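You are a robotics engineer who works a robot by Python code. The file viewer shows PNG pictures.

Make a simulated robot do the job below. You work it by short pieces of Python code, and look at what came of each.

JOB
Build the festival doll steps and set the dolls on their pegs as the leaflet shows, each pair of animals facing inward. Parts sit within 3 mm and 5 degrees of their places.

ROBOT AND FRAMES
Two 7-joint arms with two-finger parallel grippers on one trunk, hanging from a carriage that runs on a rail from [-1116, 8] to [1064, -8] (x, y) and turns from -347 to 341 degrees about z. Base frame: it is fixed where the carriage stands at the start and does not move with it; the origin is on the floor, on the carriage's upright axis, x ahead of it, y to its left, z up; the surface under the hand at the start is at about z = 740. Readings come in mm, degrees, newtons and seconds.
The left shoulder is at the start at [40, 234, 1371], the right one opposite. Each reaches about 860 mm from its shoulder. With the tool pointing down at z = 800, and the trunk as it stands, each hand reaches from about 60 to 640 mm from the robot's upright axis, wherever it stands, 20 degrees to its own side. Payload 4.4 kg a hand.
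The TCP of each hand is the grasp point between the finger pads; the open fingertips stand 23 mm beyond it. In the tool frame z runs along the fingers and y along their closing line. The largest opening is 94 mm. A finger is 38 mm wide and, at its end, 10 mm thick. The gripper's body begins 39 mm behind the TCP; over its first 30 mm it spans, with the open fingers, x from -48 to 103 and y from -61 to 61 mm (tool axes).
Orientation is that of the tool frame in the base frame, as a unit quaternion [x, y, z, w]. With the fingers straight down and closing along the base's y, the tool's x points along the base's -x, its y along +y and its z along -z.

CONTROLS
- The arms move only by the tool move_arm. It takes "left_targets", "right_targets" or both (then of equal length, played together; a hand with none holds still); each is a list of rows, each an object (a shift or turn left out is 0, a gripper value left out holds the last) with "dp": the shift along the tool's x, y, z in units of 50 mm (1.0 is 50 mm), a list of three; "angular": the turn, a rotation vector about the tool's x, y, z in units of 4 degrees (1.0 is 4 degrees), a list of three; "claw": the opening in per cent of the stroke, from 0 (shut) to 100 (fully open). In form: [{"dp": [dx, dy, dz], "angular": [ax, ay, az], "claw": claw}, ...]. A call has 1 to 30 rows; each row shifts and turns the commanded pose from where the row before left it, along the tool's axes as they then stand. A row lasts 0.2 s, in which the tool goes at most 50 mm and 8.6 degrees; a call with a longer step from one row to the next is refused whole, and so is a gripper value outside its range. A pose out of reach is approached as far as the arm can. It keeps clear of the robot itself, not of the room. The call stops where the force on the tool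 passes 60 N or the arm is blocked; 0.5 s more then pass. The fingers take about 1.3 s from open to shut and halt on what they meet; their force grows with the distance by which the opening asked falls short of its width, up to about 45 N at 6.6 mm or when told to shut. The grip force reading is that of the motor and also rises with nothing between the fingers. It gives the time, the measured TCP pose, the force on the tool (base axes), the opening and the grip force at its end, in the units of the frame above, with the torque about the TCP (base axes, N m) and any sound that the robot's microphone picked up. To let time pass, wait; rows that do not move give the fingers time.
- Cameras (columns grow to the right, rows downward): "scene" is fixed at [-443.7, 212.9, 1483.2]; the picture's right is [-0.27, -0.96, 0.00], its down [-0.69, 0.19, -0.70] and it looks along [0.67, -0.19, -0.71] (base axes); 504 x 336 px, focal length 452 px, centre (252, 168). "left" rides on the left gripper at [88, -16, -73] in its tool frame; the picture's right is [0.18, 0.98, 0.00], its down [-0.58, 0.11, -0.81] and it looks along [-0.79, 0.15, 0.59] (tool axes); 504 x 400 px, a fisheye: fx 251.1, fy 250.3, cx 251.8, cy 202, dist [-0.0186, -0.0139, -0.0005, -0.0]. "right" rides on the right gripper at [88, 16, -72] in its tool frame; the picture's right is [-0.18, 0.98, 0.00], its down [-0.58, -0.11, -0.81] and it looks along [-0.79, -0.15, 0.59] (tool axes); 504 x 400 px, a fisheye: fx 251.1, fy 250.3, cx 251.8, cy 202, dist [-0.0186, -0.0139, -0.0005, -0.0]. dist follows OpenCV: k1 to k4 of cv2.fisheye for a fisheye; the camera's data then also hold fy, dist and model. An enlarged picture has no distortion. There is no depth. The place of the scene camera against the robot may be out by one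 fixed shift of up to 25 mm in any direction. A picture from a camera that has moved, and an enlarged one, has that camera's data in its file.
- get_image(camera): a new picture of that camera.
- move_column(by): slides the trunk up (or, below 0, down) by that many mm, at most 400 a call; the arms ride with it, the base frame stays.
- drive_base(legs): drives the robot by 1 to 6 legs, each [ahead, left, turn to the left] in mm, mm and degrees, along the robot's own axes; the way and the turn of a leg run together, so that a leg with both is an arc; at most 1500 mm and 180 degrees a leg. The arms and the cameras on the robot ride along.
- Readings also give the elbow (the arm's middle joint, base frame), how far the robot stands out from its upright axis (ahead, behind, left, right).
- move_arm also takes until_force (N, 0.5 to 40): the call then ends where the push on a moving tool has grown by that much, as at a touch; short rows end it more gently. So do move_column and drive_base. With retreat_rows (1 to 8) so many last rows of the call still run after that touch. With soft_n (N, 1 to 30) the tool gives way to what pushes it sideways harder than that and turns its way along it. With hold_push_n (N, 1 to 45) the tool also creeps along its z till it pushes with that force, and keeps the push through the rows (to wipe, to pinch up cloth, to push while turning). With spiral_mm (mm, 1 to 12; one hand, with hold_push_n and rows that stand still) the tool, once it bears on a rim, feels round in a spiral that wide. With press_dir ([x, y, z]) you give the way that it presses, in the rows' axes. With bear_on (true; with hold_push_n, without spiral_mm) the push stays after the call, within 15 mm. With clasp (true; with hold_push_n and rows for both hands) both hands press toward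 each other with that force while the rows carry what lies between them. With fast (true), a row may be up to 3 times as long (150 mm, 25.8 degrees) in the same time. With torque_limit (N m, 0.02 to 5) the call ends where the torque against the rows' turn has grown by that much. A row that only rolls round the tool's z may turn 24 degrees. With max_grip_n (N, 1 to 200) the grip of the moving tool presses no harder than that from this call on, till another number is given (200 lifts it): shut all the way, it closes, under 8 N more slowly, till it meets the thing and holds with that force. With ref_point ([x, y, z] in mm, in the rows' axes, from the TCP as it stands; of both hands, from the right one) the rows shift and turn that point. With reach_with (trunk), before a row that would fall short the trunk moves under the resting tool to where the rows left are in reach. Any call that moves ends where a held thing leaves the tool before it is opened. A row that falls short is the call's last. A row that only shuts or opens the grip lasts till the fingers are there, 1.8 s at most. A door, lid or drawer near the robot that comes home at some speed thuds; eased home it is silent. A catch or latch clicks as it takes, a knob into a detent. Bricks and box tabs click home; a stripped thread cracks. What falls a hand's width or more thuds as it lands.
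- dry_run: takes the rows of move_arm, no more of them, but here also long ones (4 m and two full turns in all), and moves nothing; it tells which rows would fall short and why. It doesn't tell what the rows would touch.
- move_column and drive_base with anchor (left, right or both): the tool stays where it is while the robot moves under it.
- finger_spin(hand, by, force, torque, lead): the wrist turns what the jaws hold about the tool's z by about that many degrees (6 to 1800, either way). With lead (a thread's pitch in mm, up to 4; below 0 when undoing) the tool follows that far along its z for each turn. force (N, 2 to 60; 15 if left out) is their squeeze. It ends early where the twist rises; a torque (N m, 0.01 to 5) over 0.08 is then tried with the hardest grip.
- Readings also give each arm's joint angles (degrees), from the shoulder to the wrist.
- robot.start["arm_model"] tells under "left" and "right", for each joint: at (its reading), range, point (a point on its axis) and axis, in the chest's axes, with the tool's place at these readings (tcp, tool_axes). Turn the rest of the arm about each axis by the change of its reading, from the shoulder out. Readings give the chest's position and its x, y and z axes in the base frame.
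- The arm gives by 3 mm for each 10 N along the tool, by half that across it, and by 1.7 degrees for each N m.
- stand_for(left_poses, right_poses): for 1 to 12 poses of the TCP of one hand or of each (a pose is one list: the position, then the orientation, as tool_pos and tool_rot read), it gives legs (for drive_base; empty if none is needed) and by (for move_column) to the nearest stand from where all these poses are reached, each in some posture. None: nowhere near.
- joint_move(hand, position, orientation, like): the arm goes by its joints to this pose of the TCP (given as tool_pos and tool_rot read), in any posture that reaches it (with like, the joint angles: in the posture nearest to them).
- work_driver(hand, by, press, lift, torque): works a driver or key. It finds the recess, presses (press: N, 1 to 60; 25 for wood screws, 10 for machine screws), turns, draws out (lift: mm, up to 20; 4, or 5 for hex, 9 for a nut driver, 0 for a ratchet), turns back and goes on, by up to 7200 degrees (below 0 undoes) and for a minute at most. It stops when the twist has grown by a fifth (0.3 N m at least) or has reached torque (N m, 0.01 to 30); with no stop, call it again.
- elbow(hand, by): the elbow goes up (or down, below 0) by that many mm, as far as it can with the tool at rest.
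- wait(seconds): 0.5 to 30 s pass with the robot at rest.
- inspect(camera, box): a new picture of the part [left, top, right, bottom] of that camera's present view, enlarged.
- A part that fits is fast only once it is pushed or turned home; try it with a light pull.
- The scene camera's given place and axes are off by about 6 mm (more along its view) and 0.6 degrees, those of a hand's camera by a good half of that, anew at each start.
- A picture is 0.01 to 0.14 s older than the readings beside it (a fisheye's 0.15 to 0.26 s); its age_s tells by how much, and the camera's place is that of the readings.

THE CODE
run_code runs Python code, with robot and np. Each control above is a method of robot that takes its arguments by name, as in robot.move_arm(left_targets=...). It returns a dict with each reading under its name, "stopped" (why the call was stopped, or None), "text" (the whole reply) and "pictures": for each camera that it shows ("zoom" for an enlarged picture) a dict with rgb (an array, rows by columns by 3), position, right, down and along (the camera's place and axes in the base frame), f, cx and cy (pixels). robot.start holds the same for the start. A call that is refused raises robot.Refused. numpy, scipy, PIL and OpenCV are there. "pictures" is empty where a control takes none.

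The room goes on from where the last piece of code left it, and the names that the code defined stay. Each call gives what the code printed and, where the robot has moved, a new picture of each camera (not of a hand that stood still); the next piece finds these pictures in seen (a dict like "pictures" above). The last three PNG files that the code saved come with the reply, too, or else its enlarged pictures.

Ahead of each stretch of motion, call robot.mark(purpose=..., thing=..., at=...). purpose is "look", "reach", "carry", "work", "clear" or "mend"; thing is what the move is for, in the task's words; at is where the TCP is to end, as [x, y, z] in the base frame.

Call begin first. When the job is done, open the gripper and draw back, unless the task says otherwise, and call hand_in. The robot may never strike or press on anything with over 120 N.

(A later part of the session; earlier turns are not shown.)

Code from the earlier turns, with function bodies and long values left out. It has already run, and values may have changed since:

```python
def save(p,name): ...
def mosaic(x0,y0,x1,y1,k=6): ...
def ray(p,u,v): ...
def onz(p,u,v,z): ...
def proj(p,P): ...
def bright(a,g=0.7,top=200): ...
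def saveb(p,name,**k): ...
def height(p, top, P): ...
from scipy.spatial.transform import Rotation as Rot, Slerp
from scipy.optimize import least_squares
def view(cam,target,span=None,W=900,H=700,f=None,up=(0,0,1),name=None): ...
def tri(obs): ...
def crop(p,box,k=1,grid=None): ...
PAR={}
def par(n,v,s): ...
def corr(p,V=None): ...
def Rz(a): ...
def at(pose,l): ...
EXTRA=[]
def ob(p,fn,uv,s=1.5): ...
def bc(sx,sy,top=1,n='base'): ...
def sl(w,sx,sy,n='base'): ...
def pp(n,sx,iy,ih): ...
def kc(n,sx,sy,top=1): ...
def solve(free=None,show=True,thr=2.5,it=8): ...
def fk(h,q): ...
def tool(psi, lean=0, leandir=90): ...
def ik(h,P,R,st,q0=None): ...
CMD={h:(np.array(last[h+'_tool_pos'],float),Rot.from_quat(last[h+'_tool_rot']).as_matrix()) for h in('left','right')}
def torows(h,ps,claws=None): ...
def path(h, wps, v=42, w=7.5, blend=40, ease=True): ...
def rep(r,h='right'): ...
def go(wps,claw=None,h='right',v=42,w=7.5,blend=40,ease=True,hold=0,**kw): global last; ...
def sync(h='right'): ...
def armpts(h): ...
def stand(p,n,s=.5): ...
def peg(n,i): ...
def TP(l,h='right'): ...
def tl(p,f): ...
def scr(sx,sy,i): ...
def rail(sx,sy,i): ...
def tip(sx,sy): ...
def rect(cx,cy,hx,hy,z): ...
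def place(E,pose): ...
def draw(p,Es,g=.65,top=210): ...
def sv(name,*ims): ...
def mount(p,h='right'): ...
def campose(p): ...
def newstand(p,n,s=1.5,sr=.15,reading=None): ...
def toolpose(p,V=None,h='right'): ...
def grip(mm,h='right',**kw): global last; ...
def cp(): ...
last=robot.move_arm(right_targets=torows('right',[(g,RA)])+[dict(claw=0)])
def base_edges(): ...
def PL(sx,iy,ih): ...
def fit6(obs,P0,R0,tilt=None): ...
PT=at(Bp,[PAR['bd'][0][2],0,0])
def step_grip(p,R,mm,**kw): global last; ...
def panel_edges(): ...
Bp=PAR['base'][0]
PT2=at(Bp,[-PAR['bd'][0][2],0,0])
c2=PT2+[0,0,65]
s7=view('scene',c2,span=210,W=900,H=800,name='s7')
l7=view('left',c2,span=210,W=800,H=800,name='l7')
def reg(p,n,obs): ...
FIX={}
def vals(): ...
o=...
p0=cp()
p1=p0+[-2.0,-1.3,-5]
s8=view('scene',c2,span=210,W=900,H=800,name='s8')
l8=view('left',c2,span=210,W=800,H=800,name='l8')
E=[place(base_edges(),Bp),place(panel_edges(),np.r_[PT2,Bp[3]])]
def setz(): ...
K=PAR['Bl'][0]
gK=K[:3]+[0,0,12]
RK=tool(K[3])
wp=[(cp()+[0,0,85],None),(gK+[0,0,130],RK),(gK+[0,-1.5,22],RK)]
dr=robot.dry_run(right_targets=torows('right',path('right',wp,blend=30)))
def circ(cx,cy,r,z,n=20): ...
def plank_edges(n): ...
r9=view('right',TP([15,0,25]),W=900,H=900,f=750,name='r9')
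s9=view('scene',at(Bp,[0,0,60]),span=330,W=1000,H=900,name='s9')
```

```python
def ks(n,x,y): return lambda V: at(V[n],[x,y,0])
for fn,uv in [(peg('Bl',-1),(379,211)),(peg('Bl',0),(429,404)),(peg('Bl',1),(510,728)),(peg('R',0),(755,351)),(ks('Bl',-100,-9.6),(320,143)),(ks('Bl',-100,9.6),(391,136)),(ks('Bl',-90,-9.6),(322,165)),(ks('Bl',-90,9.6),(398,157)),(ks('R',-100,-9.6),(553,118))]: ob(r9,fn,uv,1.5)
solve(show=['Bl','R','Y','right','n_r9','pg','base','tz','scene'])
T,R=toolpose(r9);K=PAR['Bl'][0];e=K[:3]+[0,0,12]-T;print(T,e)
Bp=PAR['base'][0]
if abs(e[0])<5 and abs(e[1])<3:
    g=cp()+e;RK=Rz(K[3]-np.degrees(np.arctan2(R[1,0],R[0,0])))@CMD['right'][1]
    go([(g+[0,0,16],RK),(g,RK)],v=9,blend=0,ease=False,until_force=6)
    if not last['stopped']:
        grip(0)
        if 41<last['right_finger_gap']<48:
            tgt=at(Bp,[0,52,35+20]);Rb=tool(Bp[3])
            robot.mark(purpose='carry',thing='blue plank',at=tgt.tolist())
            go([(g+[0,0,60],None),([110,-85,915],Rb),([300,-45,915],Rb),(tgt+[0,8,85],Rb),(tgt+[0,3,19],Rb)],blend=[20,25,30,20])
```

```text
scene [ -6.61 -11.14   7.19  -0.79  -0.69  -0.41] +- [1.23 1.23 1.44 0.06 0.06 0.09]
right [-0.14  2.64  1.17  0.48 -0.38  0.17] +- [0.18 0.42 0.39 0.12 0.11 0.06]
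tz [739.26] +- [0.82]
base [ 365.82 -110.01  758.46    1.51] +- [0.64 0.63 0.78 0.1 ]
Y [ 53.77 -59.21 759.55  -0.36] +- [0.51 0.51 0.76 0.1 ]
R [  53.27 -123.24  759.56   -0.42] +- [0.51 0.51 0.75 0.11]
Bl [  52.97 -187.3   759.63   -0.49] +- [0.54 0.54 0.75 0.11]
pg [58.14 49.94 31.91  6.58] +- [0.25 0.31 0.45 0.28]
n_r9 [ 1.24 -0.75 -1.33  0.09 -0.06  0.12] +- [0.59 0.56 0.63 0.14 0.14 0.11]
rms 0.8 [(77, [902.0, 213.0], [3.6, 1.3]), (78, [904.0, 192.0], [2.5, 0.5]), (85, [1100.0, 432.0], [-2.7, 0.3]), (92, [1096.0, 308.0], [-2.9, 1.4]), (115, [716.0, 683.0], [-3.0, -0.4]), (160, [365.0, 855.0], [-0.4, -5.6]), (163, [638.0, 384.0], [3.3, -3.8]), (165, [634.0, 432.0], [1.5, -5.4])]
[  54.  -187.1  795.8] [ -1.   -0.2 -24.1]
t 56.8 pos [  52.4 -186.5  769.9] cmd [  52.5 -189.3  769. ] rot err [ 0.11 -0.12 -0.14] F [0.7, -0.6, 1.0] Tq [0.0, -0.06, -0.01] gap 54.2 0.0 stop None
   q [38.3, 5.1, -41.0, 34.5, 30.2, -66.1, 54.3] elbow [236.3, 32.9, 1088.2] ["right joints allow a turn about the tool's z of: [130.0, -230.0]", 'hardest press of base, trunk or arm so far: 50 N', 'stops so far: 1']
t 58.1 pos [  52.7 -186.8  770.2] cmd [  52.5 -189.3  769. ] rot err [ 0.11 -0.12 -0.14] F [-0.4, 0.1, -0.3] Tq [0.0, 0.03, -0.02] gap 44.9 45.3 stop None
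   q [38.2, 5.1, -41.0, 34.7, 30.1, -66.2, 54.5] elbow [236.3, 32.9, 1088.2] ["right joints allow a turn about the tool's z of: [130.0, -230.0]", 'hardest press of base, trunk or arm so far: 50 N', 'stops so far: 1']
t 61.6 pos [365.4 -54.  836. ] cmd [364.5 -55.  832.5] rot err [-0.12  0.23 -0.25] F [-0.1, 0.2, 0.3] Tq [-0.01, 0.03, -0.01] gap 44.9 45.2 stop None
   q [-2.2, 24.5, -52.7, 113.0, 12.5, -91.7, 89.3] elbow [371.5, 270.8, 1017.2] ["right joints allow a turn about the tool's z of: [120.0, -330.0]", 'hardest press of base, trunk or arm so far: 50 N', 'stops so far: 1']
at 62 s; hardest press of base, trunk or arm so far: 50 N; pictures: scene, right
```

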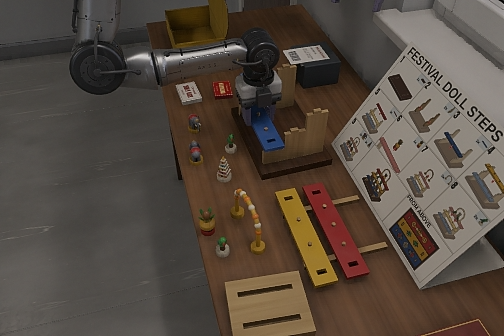

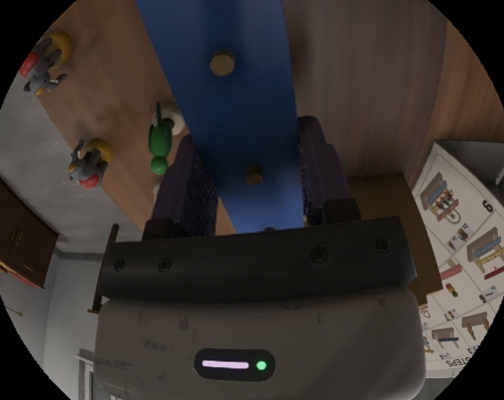

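```python
def frame_edges():
    Bp=PAR['base'][0];return np.concatenate([place(panel_edges(),np.r_[at(Bp,[s*PAR['bd'][0][2],0,0]),Bp[3]]) for s in(1,-1)]+[place(base_edges()[:4],Bp)])
c=at(Bp,[0,25,45])
s10=view('scene',c,span=250,W=900,H=900,name='s10');l10=view('left',at(Bp,[0,0,50]),span=330,W=1100,H=900,name='l10');l10['stand']='n_l2'
sv('a.png',draw(s10,[place(base_edges()[:4],Bp)]),draw(l10,[place(base_edges()[:4],Bp)]))
```

```text
at 62 s; hardest press of base, trunk or arm so far: 50 N; pictures: a.png
```

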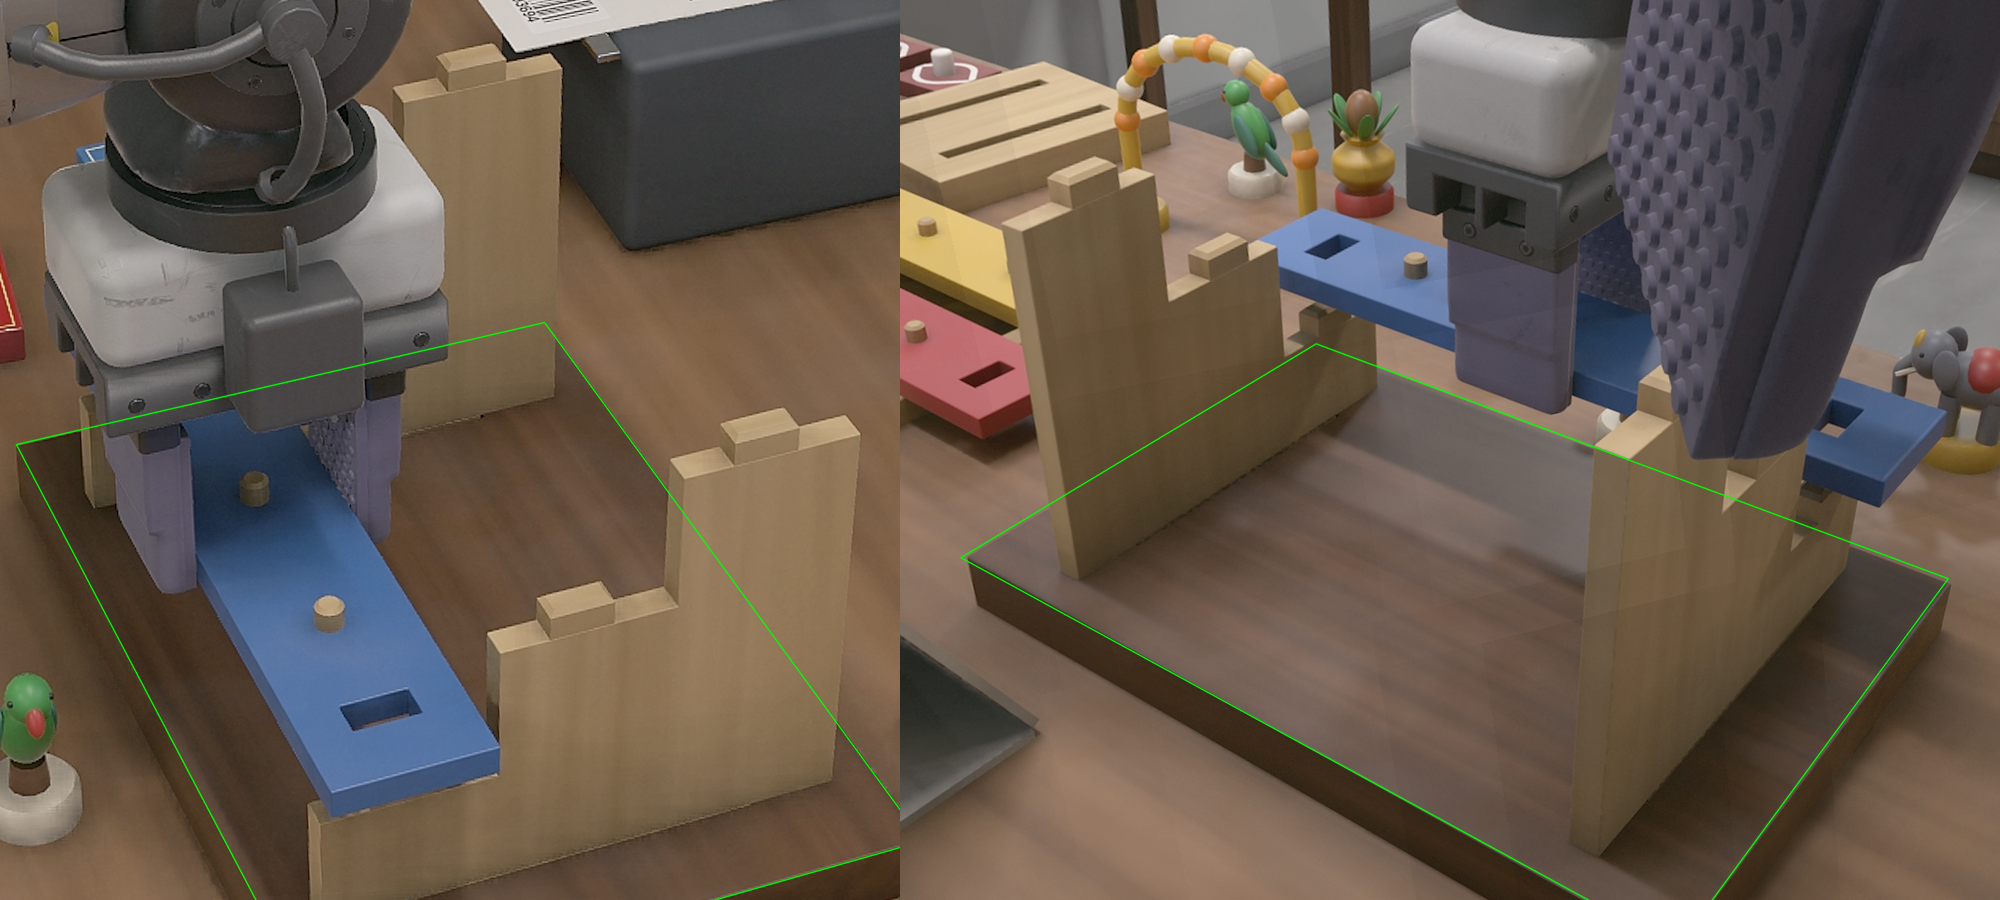

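```python
stand(l10,'l10',1.5);PAR['n_l10'][2][3:]=.2
par('N',np.r_[PT2,Bp[3]],[3,3,3,1]);par('F',np.r_[PT,Bp[3]],[3,3,3,1])
def tie(V):
    b=V['base'];return np.r_[(V['N'][:3]-at(b,[-95,0,0]))/[.3,.3,.1],(V['F'][:3]-at(b,[95,0,0]))/[.3,.3,.1],(V['N'][3]-b[3])/.25,(V['F'][3]-b[3])/.25]
EXTRA.append(tie)
for n,i,uv in [('N',(-1,2,3),(688,479)),('N',(1,2,3),(669,460)),('N',(-1,3,3),(860,434)),('N',(1,3,3),(845,416)),('N',(-1,2,2),(678,607)),('N',(-1,1,2),(501,654)),('N',(1,1,2),(487,633)),('N',(-1,3,0),(832,780)),('N',(1,0,1),(308,803)),('F',(-1,2,3),(406,101)),('F',(1,2,3),(393,87)),('F',(-1,3,3),(562,68)),('F',(1,3,3),(550,54)),('F',(-1,3,0),(554,397)),('F',(-1,0,0),(95,508))]: ob(s10,pp(n,*i),uv,1.5)
for n,i,uv in [('N',(-1,3,3),(103,223)),('N',(1,3,3),(123,233)),('N',(1,2,3),(255,174)),('N',(1,2,2),(268,302)),('N',(1,1,2),(378,247)),('N',(1,3,0),(177,581)),('N',(-1,3,0),(159,571)),('N',(1,0,0),(477,390)),('F',(-1,3,3),(696,446)),('F',(1,3,3),(729,461)),('F',(-1,3,0),(671,842)),('F',(1,3,0),(699,857)),('F',(1,2,2),(823,514)),('F',(1,1,1),(891,550))]: ob(l10,pp(n,*i),uv,1.5)
ob(l10,bc(-1,-1),(69,560));ob(l10,bc(1,1),(1050,584))
solve(show=['N','F','base','pd','bd','kd','scene','n_l10','tz'])
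def frame():
    N,F=PAR['N'][0],PAR['F'][0];return np.r_[(N[:3]+F[:3])/2,np.degrees(np.arctan2(F[1]-N[1],F[0]-N[0]))]
FR=frame();print(FR)
o=[(s10,l,uv) for l,uv in [([-120,23,0],(331,793)),([-120,-23,0],(499,747)),([-120,23,-8],(332,817)),([-120,-23,-8],(498,772)),([-90,9.6,0],(339,707)),([-90,-9.6,0],(409,689)),([-100,-9.6,0],(423,712)),([-100,9.6,0],(353,730)),([-58,0,6.6],(329,604)),([0,0,6.6],(255,479))]]
o+=[(l10,l,uv) for l,uv in [([-120,23,0],(418,209)),([120,23,0],(1047,412)),([120,-23,0],(984,482)),([120,-23,-8],(980,506)),([-100,9.6,0],(440,234)),([-90,9.6,0],(460,242)),([-100,-9.6,0],(404,251)),([-90,-9.6,0],(424,260)),([-58,0,6.6],(516,257))]]
Pn,Rn=fit6(o,at(FR,[0,52,43]),Rz(FR[3]))
sc=corr(s10);N=PAR['N'][0]
for uv,h in [((552,638),4),((615,622),4),((736,465),5),((799,449),5)]: print(Rz(N[3]).T@(onz(sc,*uv,N[2]+PAR['pd'][0][h])-N[:3]))
```

```text
scene [ -5.37 -12.24   7.11  -0.7   -0.65  -0.43] +- [1.06 1.16 1.31 0.05 0.05 0.08]
tz [739.13] +- [0.76]
base [ 365.56 -109.84  758.39    1.55] +- [0.56 0.56 0.72 0.09]
bd [129.54  87.64  94.75   4.93  50.54] +- [0.23 0.18 0.18 0.09 0.13]
pd [ 74.77  24.9    4.26  35.55  77.47 119.46] +- [0.13 0.07 0.04 0.23 0.22 0.25]
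kd [119.73  22.91   7.78] +- [0.2  0.08 0.56]
n_l10 [-0.17 -0.59  0.43  0.06  0.03  0.09] +- [0.97 0.98 0.9  0.13 0.13 0.12]
N [ 270.49 -112.58  758.45    1.57] +- [0.55 0.52 0.72 0.16]
F [ 460.87 -106.97  758.45    1.72] +- [0.62 0.66 0.72 0.18]
rms 0.83 [(77, [902.0, 213.0], [3.5, 1.1]), (78, [904.0, 192.0], [2.5, 0.3]), (85, [1100.0, 432.0], [-3.7, 1.3]), (92, [1096.0, 308.0], [-3.8, 2.5]), (115, [716.0, 683.0], [-3.1, -0.3]), (150, [329.0, 378.0], [-2.6, 2.8]), (160, [365.0, 855.0], [-0.3, -6.0]), (165, [634.0, 432.0], [1.3, -5.6])]
[ 365.7 -109.8  758.5    1.7]
offset from target [ 0.13  3.59 21.51 -0.34  0.16 -0.36] res [-0.6  0.4  1.7  0.5 -1.   0.   2.4 -0.9 -0.8 -0.3 -1.  -0.7 -0.7  0.1 -0.9  0.7 -0.1 -0.1 -0.9 -1.   1.5 -0.5  0.7  0.   0.3  0.  -0.5  0.5 -2.5  0.3 -0.8
 -0.5 -2.1  1.5 -0.2  0.1 -1.9  0.5]
[-3.6 10.3 77.5]
[-3.8 -7.3 77.5]
[ -3.7 -39.5 119.5]
[ -3.6 -57.3 119.5]
at 62 s; hardest press of base, trunk or arm so far: 50 N; pictures: none, as the robot has not moved
```

```python
def rv(v): return Rot.from_rotvec(v,degrees=True).as_matrix()
p0=cp();p1=p0+[-.1,-3.8,-9];R1=rv([.2,-.15,.3])@CMD['right'][1]
robot.mark(purpose='carry',thing='blue plank',at=at(FR,[0,52,55]).tolist())
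go([(p1,R1),(p1+[0,0,-15],None)],v=3.2,blend=0,ease=False,until_force=9)
def two(c,E,span=260,lspan=330,cl=None,W=800,H=700):
    s=view('scene',c,span=span,W=W,H=H);l=view('left',c if cl is None else cl,span=lspan,W=W+100,H=H);l['stand']='n_l10';sv('a.png',draw(s,E),draw(l,E));return s,l
s11,l11=two(at(FR,[0,10,45]),[place(plank_edges('B'),np.r_[at(FR,[0,51.7,43.5]),FR[3]])])
```

```text
t 63.7 pos [365.2 -57.1 815.9] cmd [364.4 -58.8 808.5] rot err [-0.2   0.04 -0.09] F [0.0, 0.9, 0.8] Tq [0.02, -0.14, -0.02] gap 44.9 44.2 stop stopped in row 8 (right hand): the force on the tool changed by as much as was asked; the commanded pose now lies on the row's line, as far along as the tool got
   q [-2.1, 23.6, -53.0, 109.1, 12.2, -88.7, 88.2] elbow [374.7, 266.4, 1017.0] ["right joints allow a turn about the tool's z of: [120.0, -330.0]", 'hardest press of base, trunk or arm so far: 50 N', 'stops so far: 1', "stopped in row 8 (right hand): the force on the tool changed by as much as was asked; the commanded pose now lies on the row's line, as far along as the tool got"]
at 64 s; hardest press of base, trunk or arm so far: 50 N; pictures: scene, right, a.png
```

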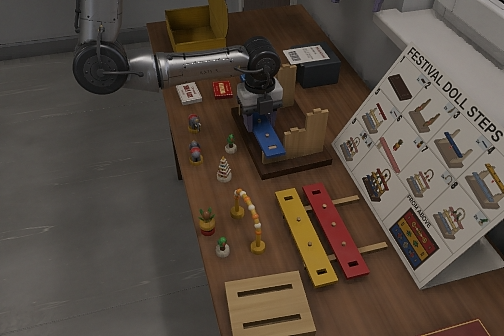

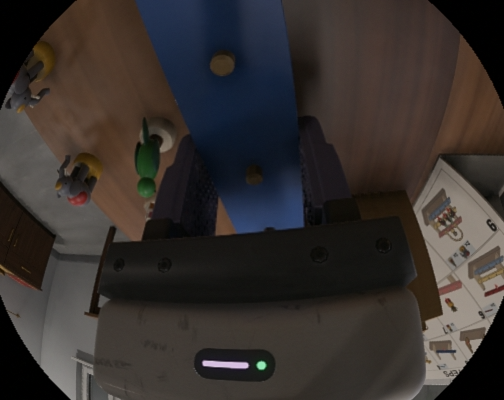

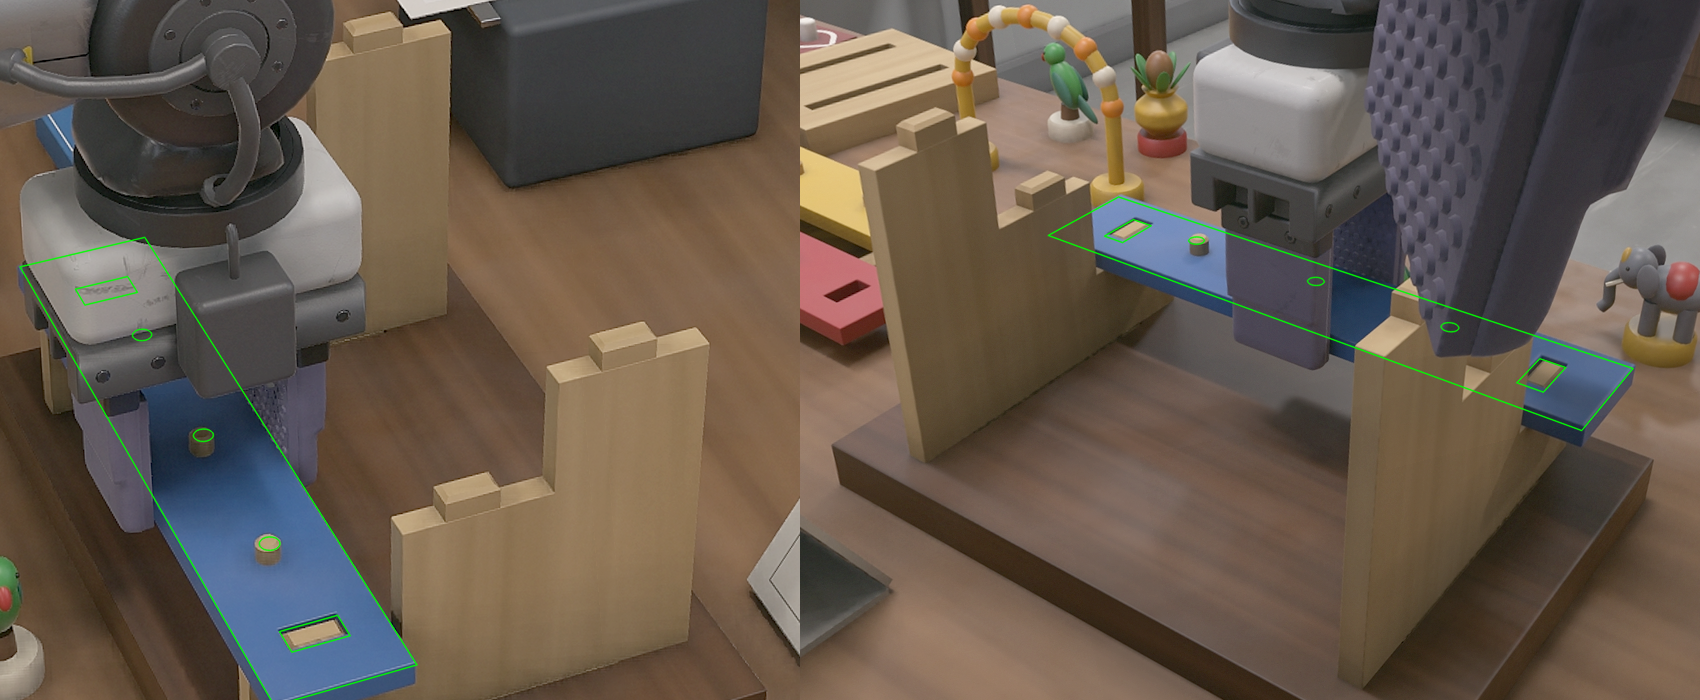

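```python
CMD['right']=(np.array([364.6,-57.3,815.]),CMD['right'][1])
K=PAR['Y'][0];gK=K[:3]+[0,0,12];RK=tool(K[3]+.1)
robot.mark(purpose='clear',thing='blue plank',at=(cp()+[0,0,100]).tolist())
grip(54)
robot.mark(purpose='reach',thing='yellow plank',at=gK.tolist())
go([(cp()+[0,0,100],None),(gK+[0,0,140],RK),(gK+[0,0,24],RK)],blend=35)
r12=view('right',TP([15,0,25]),W=900,H=900,f=750,name='r12');newstand(r12,'r12',1)
sv('a.png',draw(r12,[place(plank_edges(n),PAR[n][0]) for n in('Y','R')]));print(toolpose(r12)[0]-cp())
```

```text
t 64.5 pos [363.8 -57.1 814.5] cmd [364.6 -57.3 815. ] rot err [-0.08  0.04 -0.09] F [0.5, -0.9, -0.1] Tq [-0.03, 0.03, 0.0] gap 53.7 0.1 stop None
   q [-2.1, 23.7, -52.9, 109.0, 12.3, -88.6, 88.1] elbow [372.5, 266.4, 1015.2] ["right joints allow a turn about the tool's z of: [120.0, -330.0]", 'hardest press of base, trunk or arm so far: 50 N', 'stops so far: 1']
t 68.2 pos [ 51.7 -61.8 796.7] cmd [ 53.9 -59.1 795.3] rot err [0.   0.11 0.02] F [0.5, -0.6, 0.5] Tq [0.02, 0.03, -0.01] gap 53.7 0.1 stop None
   q [23.0, 24.1, -36.7, 68.5, 33.2, -77.0, 56.3] elbow [241.7, 188.5, 1056.1] ["right joints allow a turn about the tool's z of: [150.0, -250.0]", 'hardest press of base, trunk or arm so far: 50 N', 'stops so far: 1']
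[-2.1 -2.2  2.2]
at 68 s; hardest press of base, trunk or arm so far: 50 N; pictures: scene, right, a.png
```

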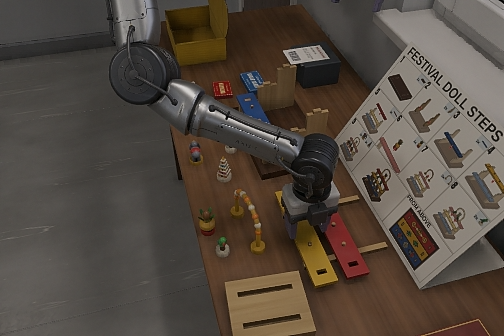

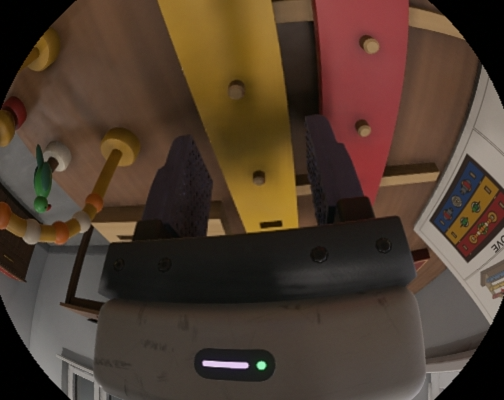

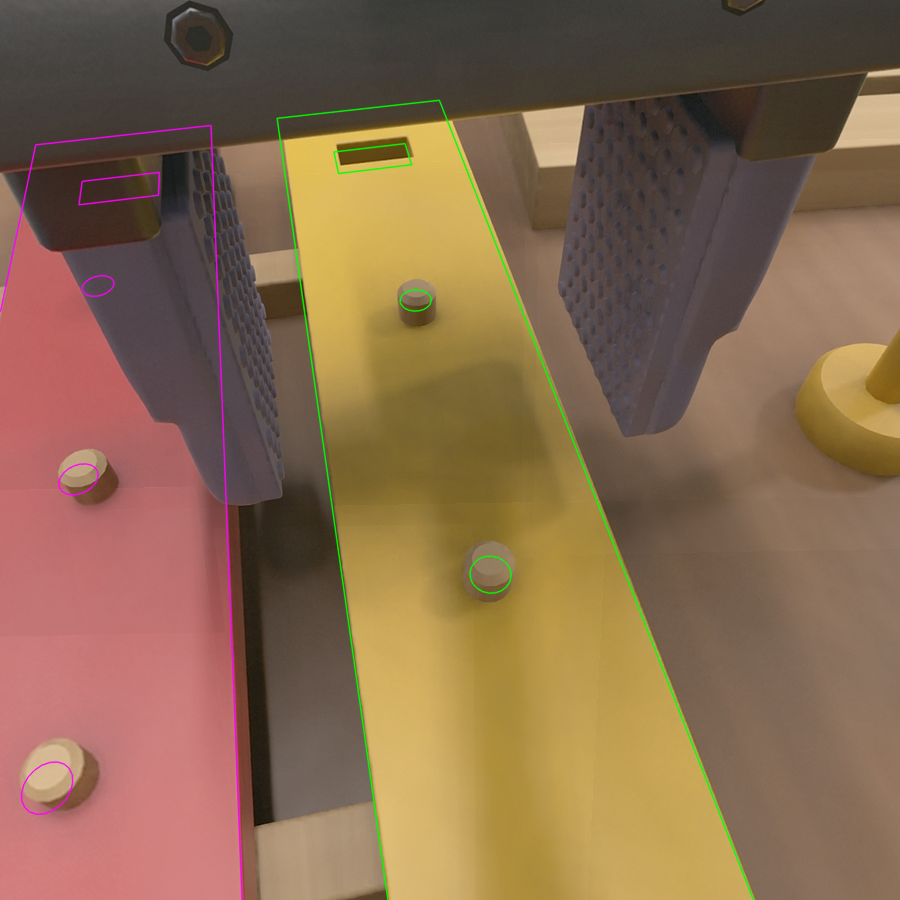

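```python
for fn,uv in [(peg('Y',-1),(417,288)),(peg('Y',1),(491,560)),(peg('R',0),(81,465)),(peg('R',1),(48,768)),(ks('Y',-100,-9.6),(336,145)),(ks('Y',-100,9.6),(407,137)),(ks('Y',-90,-9.6),(339,166)),(ks('Y',-90,9.6),(414,158))]: ob(r12,fn,uv,1.5)
solve(show=['R','Y','right','n_r12','pg','tz'],thr=3.5)
def take_plank(n,rview,thing,yy,zz,via):
    T,R=toolpose(rview);K=PAR[n][0];e=K[:3]+[0,0,12]-T;print(T,e);FR=frame()
    if abs(e[0])>5 or abs(e[1])>4: return
    g=cp()+e;RK=Rz(K[3]-np.degrees(np.arctan2(R[1,0],R[0,0])))@CMD['right'][1]
    go([(g+[0,0,18],RK),(g,RK)],v=9,blend=0,ease=False,until_force=6)
    if last['stopped']: return
    grip(0)
    if not 41<last['right_finger_gap']<48: return
    tgt=at(FR,[0,yy,zz+20]);Rb=tool(FR[3]+.2)
    robot.mark(purpose='carry',thing=thing,at=tgt.tolist())
    go([(g+[0,0,60],None)]+[(p,Rb) for p in via]+[(tgt+[0,4,60],Rb),(tgt+[0,2,16],Rb)],blend=20)
take_plank('Y',r12,'yellow plank',2,77.5,[[110,-65,915]])
FR=frame()
s13,l13=two(at(FR,[-20,-10,85]),[place(base_edges()[:4],PAR['base'][0])],span=220,cl=at(FR,[0,0,65]),W=900,H=800)
```

```text
right [-0.16  2.71  1.22  0.54 -0.38  0.16] +- [0.17 0.4  0.37 0.11 0.1  0.06]
tz [739.29] +- [0.72]
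Y [ 53.52 -59.01 759.5   -0.37] +- [0.46 0.44 0.66 0.1 ]
R [  53.06 -123.    759.5    -0.45] +- [0.45 0.45 0.66 0.1 ]
pg [58.08 49.88 32.05  6.79] +- [0.24 0.24 0.24 0.25]
n_r12 [ 1.46 -0.92 -1.56 -0.05  0.1   0.14] +- [0.5  0.46 0.55 0.14 0.13 0.1 ]
rms 0.82 [(77, [902.0, 213.0], [3.5, 1.0]), (85, [1100.0, 432.0], [-3.7, 1.3]), (92, [1096.0, 308.0], [-3.8, 2.6])]
[ 53.4 -61.8 796.7] [  0.1   2.8 -25.2]
t 69.7 pos [ 53.8 -55.9 774.2] cmd [ 54.  -56.4 770.1] rot err [0.12 0.23 0.21] F [0.7, 1.1, -1.3] Tq [0.04, -0.01, -0.03] gap 53.7 0.0 stop None
   q [22.9, 22.8, -36.9, 63.6, 32.6, -73.2, 54.6] elbow [244.0, 179.2, 1055.9] ["right joints allow a turn about the tool's z of: [160.0, -250.0]", 'hardest press of base, trunk or arm so far: 50 N', 'stops so far: 1']
t 70.9 pos [ 53.8 -55.9 774.2] cmd [ 54.  -56.4 770.1] rot err [ 0.23  0.11 -0.25] F [0.7, -0.1, 0.5] Tq [0.02, 0.03, -0.02] gap 44.6 44.4 stop None
   q [22.8, 22.7, -36.8, 63.6, 32.6, -73.2, 54.9] elbow [244.0, 179.2, 1055.9] ["right joints allow a turn about the tool's z of: [160.0, -250.0]", 'hardest press of base, trunk or arm so far: 50 N', 'stops so far: 1']
t 74.1 pos [ 365.4 -105.3  874.4] cmd [ 365.4 -105.7  872.1] rot err [ 0.11  0.12 -0.16] F [-0.2, 0.7, 0.1] Tq [0.01, 0.02, -0.01] gap 44.6 44.2 stop None
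   q [3.4, 18.2, -53.6, 113.6, 13.6, -100.5, 90.0] elbow [364.4, 223.7, 1007.7] ["right joints allow a turn about the tool's z of: [120.0, -340.0]", 'hardest press of base, trunk or arm so far: 50 N', 'stops so far: 1']
at 74 s; hardest press of base, trunk or arm so far: 50 N; pictures: scene, right, a.png
```

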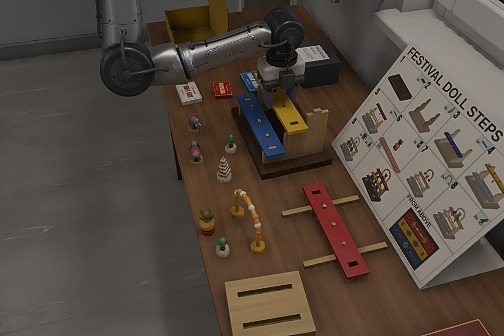

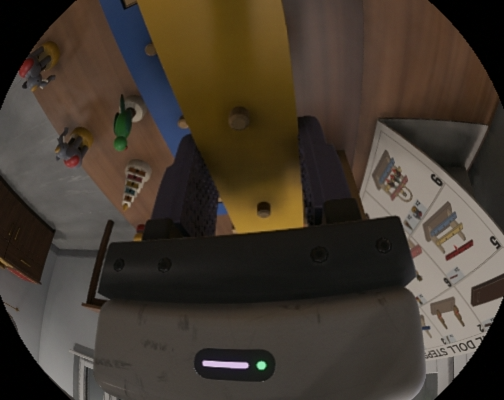

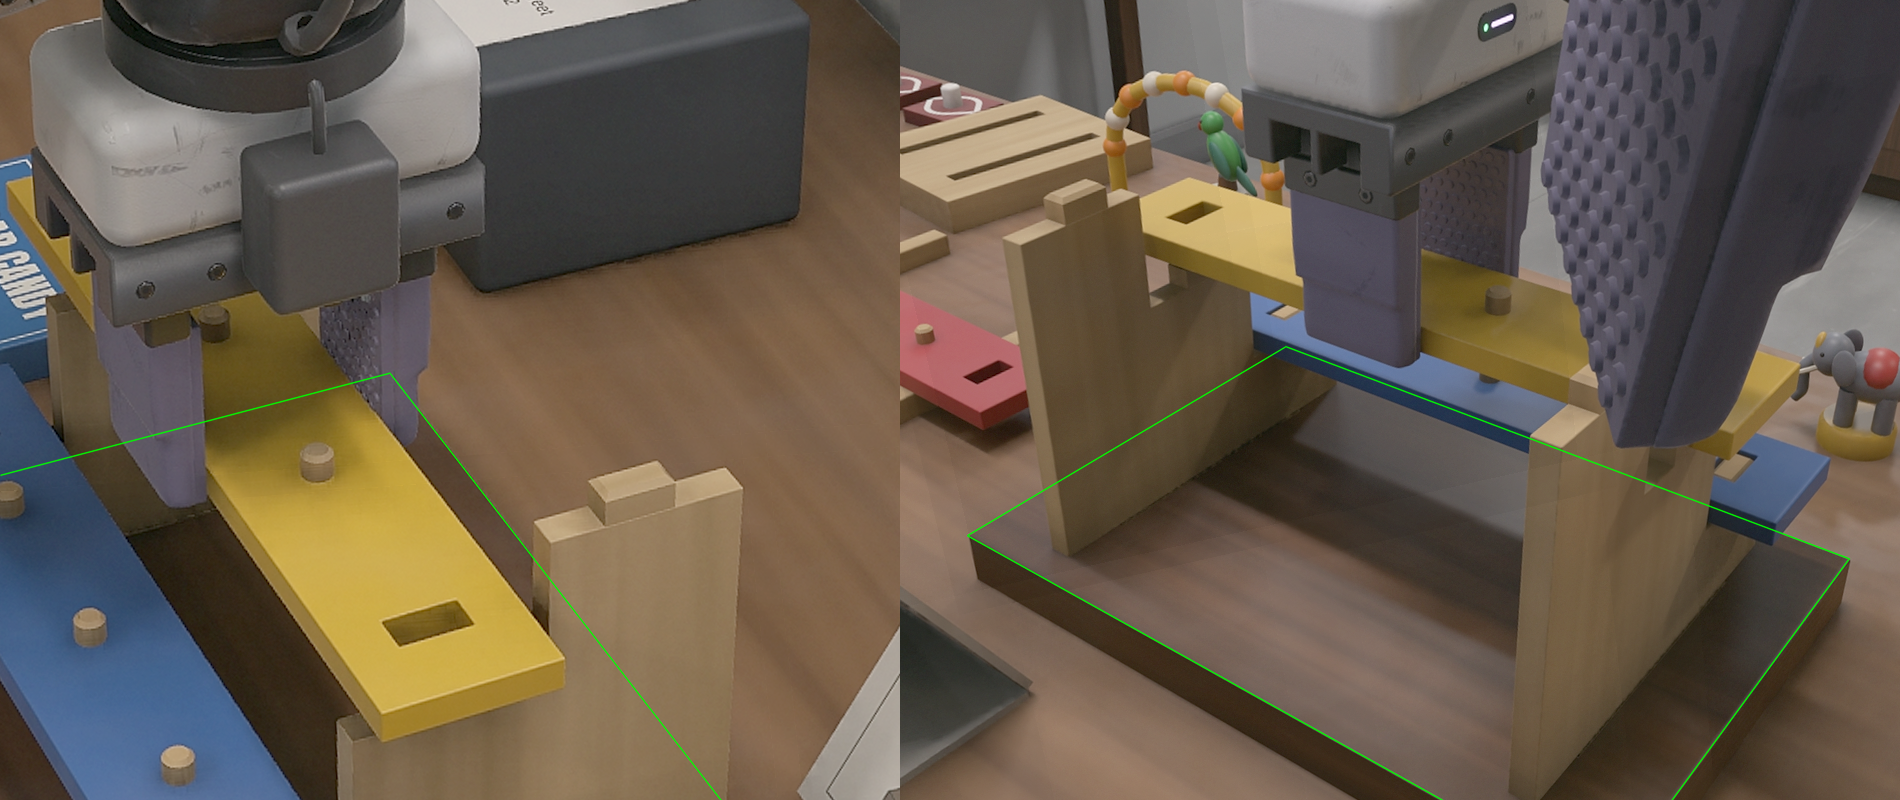

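```python
reg(l13,'l13',[(bc(-1,-1),(69,538)),(bc(1,1),(950,562)),(pp('N',-1,3,3),(102,237)),(pp('N',1,3,3),(121,246)),(pp('N',1,2,3),(240,194)),(pp('N',1,3,0),(169,557)),(pp('F',-1,3,3),(631,436)),(pp('F',1,3,3),(661,449)),(pp('N',1,2,2),(251,308))])
print(proj(corr(s13),[pp('N',-1,3,3)(vals()),pp('N',1,2,3)(vals())]),'seen (743,488),(534,521)')
o=[(s13,l,uv) for l,uv in [([-120,23,0],(382,713)),([-120,-23,0],(565,659)),([-120,23,-8],(383,741)),([-120,-23,-8],(565,686)),([-90,9.6,0],(381,620)),([-90,-9.6,0],(457,599)),([-100,-9.6,0],(474,624)),([-100,9.6,0],(397,646)),([-32,0,6.8],(317,452)),([120,23,0],(6,183))]]
o+=[(l13,l,uv) for l,uv in [([-120,23,0],(285,178)),([120,23,0],(902,365)),([120,-23,0],(832,434)),([120,-23,-8],(830,459)),([-100,9.6,0],(303,201)),([-90,9.6,0],(324,208)),([-100,-9.6,0],(266,217)),([-90,-9.6,0],(287,225)),([32,0,6.8],(598,291))]]
Pn,Rn=fit6(o,at(FR,[0,2,85.5]),Rz(FR[3]))
```

```text
reg [ 0.08 -0.39  0.2   0.14  0.05  0.24] [-0.8 -2.3  0.4 -1.4  0.2  1.3 -0.5 -0.8 -0.5  1.  -0.3  0.8 -0.2  0.9  1.  -0.4  0.2  0.4]
[[743.5 489. ]
 [534.5 522.5]] seen (743,488),(534,521)
offset from target [-0.38  2.11 16.97 -0.36  0.06  0.08] res [-0.4  1.1  1.2 -0.2 -1.1  0.4  0.7 -0.1 -0.1  1.7 -0.4  0.6  1.2  0.3  2.   0.7  0.2 -1.2  0.  -1.1  4.1 -1.1  0.3  0.7  2.4  0.5  0.3  1.1  0.4 -0.8  0.
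 -1.3 -0.6 -0.1 -0.8 -1.2  0.9 -0.8]
at 74 s; hardest press of base, trunk or arm so far: 50 N; pictures: none, as the robot has not moved
```

```python
p0=cp();p1=p0+[.3,-2.1,-6];R1=rv([.2,0,0])@CMD['right'][1]
robot.mark(purpose='carry',thing='yellow plank',at=at(FR,[0,2,99]).tolist())
go([(p1,R1),(p1+[0,0,-14],None)],v=3.2,blend=0,ease=False,until_force=9)
s14,l14=two(at(FR,[-20,-10,75]),[place(plank_edges('Y'),np.r_[at(FR,[0,2,85.5]),FR[3]])],span=220,cl=at(FR,[0,0,65]),W=700,H=600)
```

```text
t 76.1 pos [ 365.4 -107.1  858.3] cmd [ 365.7 -107.8  852.1] rot err [-0.09  0.12 -0.16] F [0.3, 0.5, 0.8] Tq [0.05, 0.0, 0.02] gap 44.6 44.9 stop stopped in row 7 (right hand): the force on the tool changed by as much as was asked; the commanded pose now lies on the row's line, as far along as the tool got
   q [3.1, 17.8, -53.8, 110.7, 13.0, -97.9, 89.4] elbow [366.9, 217.6, 1007.0] ["right joints allow a turn about the tool's z of: [110.0, -330.0]", 'hardest press of base, trunk or arm so far: 50 N', 'stops so far: 1', "stopped in row 7 (right hand): the force on the tool changed by as much as was asked; the commanded pose now lies on the row's line, as far along as the tool got"]
at 76 s; hardest press of base, trunk or arm so far: 50 N; pictures: scene, right, a.png
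```

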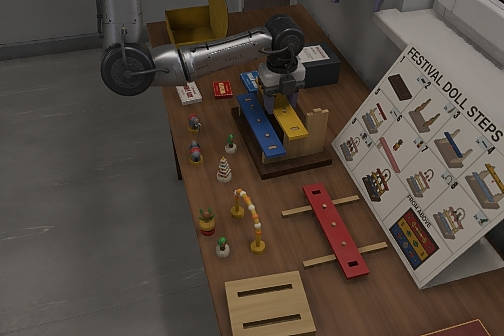

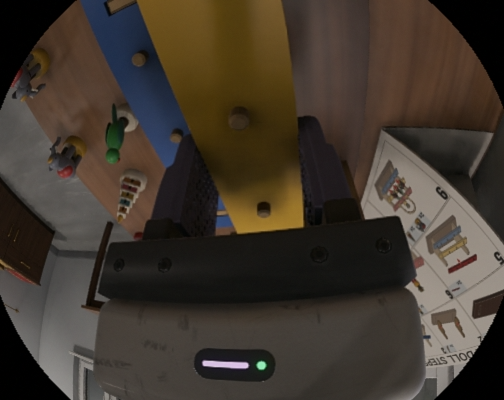

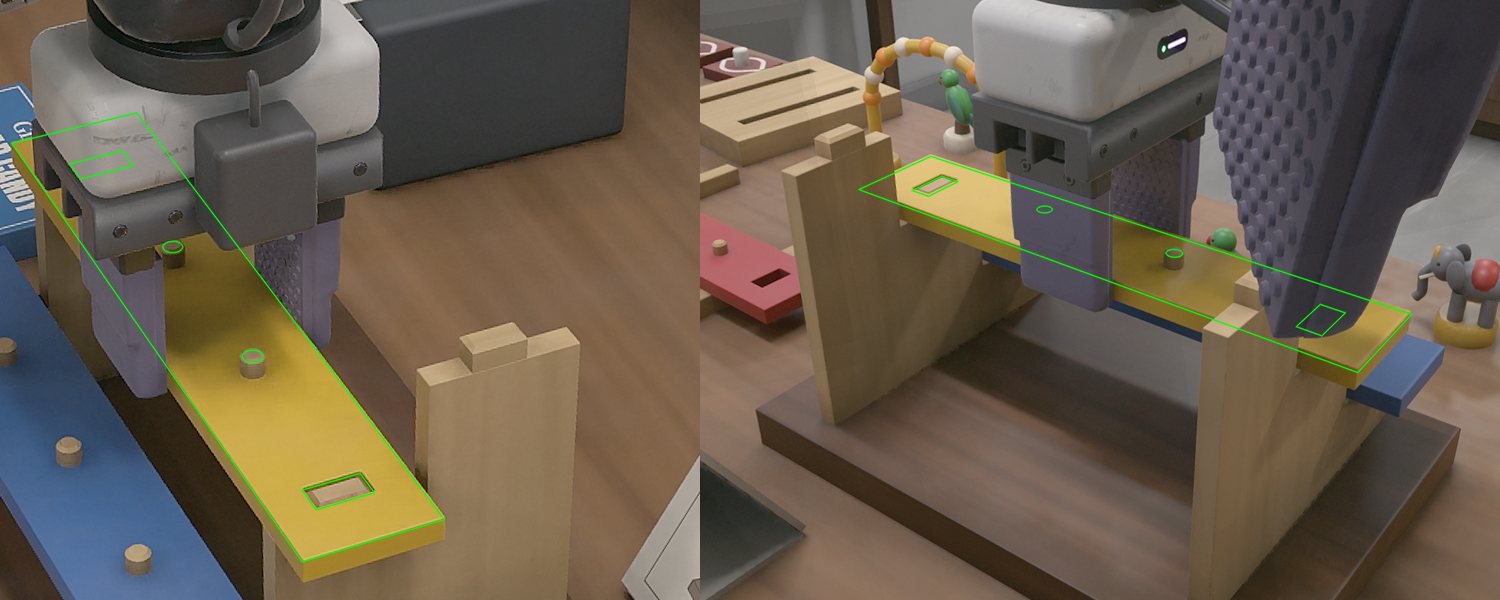

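```python
CMD['right']=(np.array([365.5,-107.5,857.7]),CMD['right'][1])
K=PAR['R'][0];gK=K[:3]+[0,0,12];RK=tool(K[3])
robot.mark(purpose='clear',thing='yellow plank',at=(cp()+[0,0,70]).tolist())
grip(62)
robot.mark(purpose='reach',thing='red plank',at=gK.tolist())
go([(cp()+[0,0,70],None),([190,-117,928],RK),(gK+[0,0,90],RK),(gK,RK)],blend=[25,40,35])
r15=view('right',TP([15,0,12]),W=900,H=800,f=750,name='r15');newstand(r15,'r15',1)
sv('a.png',draw(r15,[place(plank_edges(n),PAR[n][0]) for n in('R',)]));print(toolpose(r15)[0]-cp())
```

```text
t 76.8 pos [ 365.4 -107.1  858.2] cmd [ 365.5 -107.5  857.7] rot err [-0.09  0.12 -0.16] F [0.3, 0.2, 0.5] Tq [0.01, 0.0, -0.03] gap 61.5 0.1 stop None
   q [3.1, 17.8, -53.8, 110.7, 13.0, -97.9, 89.4] elbow [366.9, 217.6, 1007.0] ["right joints allow a turn about the tool's z of: [110.0, -330.0]", 'hardest press of base, trunk or arm so far: 50 N', 'stops so far: 1']
t 80.1 pos [  53.4 -122.8  774.8] cmd [  53.1 -123.   771.5] rot err [ 0.    0.23 -0.  ] F [0.3, 0.2, 0.8] Tq [0.01, 0.01, 0.01] gap 61.5 0.1 stop None
   q [28.9, 14.5, -37.3, 53.9, 29.2, -72.7, 55.0] elbow [243.0, 116.6, 1056.8] ["right joints allow a turn about the tool's z of: [150.0, -240.0]", 'hardest press of base, trunk or arm so far: 50 N', 'stops so far: 1']
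[0.1 0.4 4.1]
at 80 s; hardest press of base, trunk or arm so far: 50 N; pictures: scene, right, a.png
```

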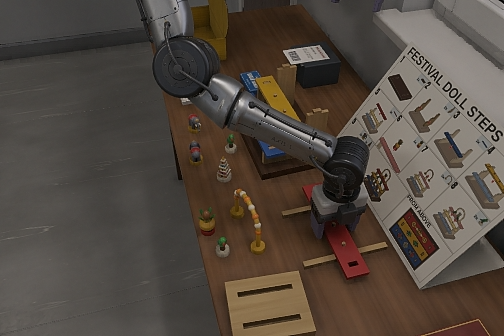

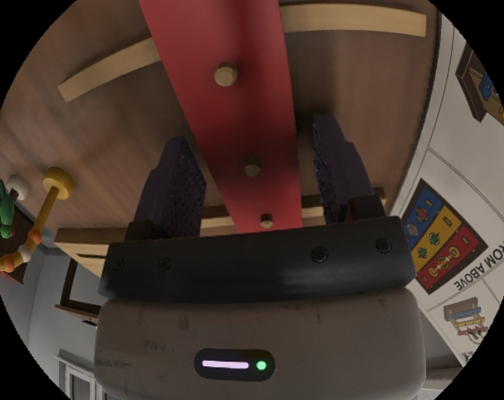

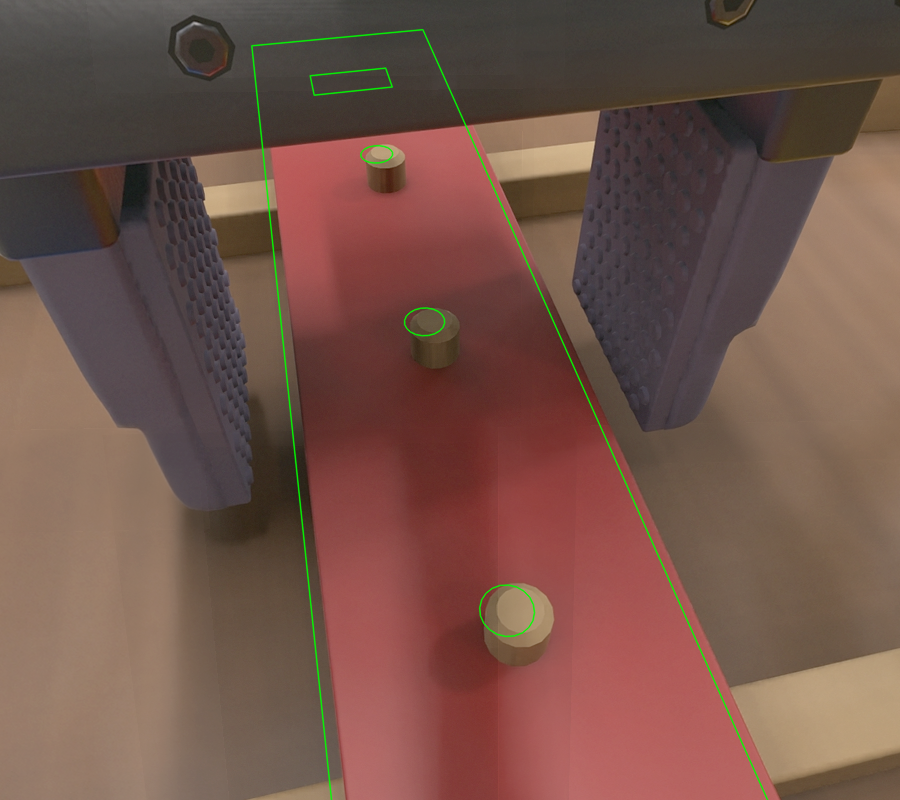

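```python
grip(0);g=cp()
if 41<last['right_finger_gap']<48:
    tgt=at(FR,[0,-48,119.5+20]);Rb=tool(FR[3]+.2)
    robot.mark(purpose='carry',thing='red plank',at=tgt.tolist())
    go([(g+[0,0,60],None),([110,-132,950],Rb),(tgt+[0,0,55],Rb),(tgt+[0,0,15],Rb)],blend=20)
s16,l16=two(at(FR,[-25,-48,125]),[place(base_edges()[:4],PAR['base'][0])],span=200,cl=at(FR,[0,-20,85]),W=900,H=800)
```

```text
t 81.4 pos [  52.  -122.7  774.8] cmd [  53.1 -123.   771.5] rot err [0.   0.23 0.11] F [0.5, -0.1, -0.8] Tq [-0.03, 0.0, 0.04] gap 44.6 44.7 stop None
   q [29.0, 14.5, -37.3, 53.8, 29.2, -72.6, 54.9] elbow [243.0, 116.6, 1056.8] ["right joints allow a turn about the tool's z of: [150.0, -240.0]", 'hardest press of base, trunk or arm so far: 50 N', 'stops so far: 1']
t 84.8 pos [ 366.7 -156.   917.2] cmd [ 366.8 -157.7  913.1] rot err [0.11 0.   0.07] F [0.5, 0.1, -0.9] Tq [0.02, -0.03, 0.02] gap 44.6 45.2 stop None
   q [9.5, 11.7, -54.8, 112.8, 15.2, -108.3, 91.8] elbow [356.4, 160.8, 1006.9] ["right joints allow a turn about the tool's z of: [100.0, -340.0]", 'hardest press of base, trunk or arm so far: 50 N', 'stops so far: 1']
at 85 s; hardest press of base, trunk or arm so far: 50 N; pictures: scene, right, a.png
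```

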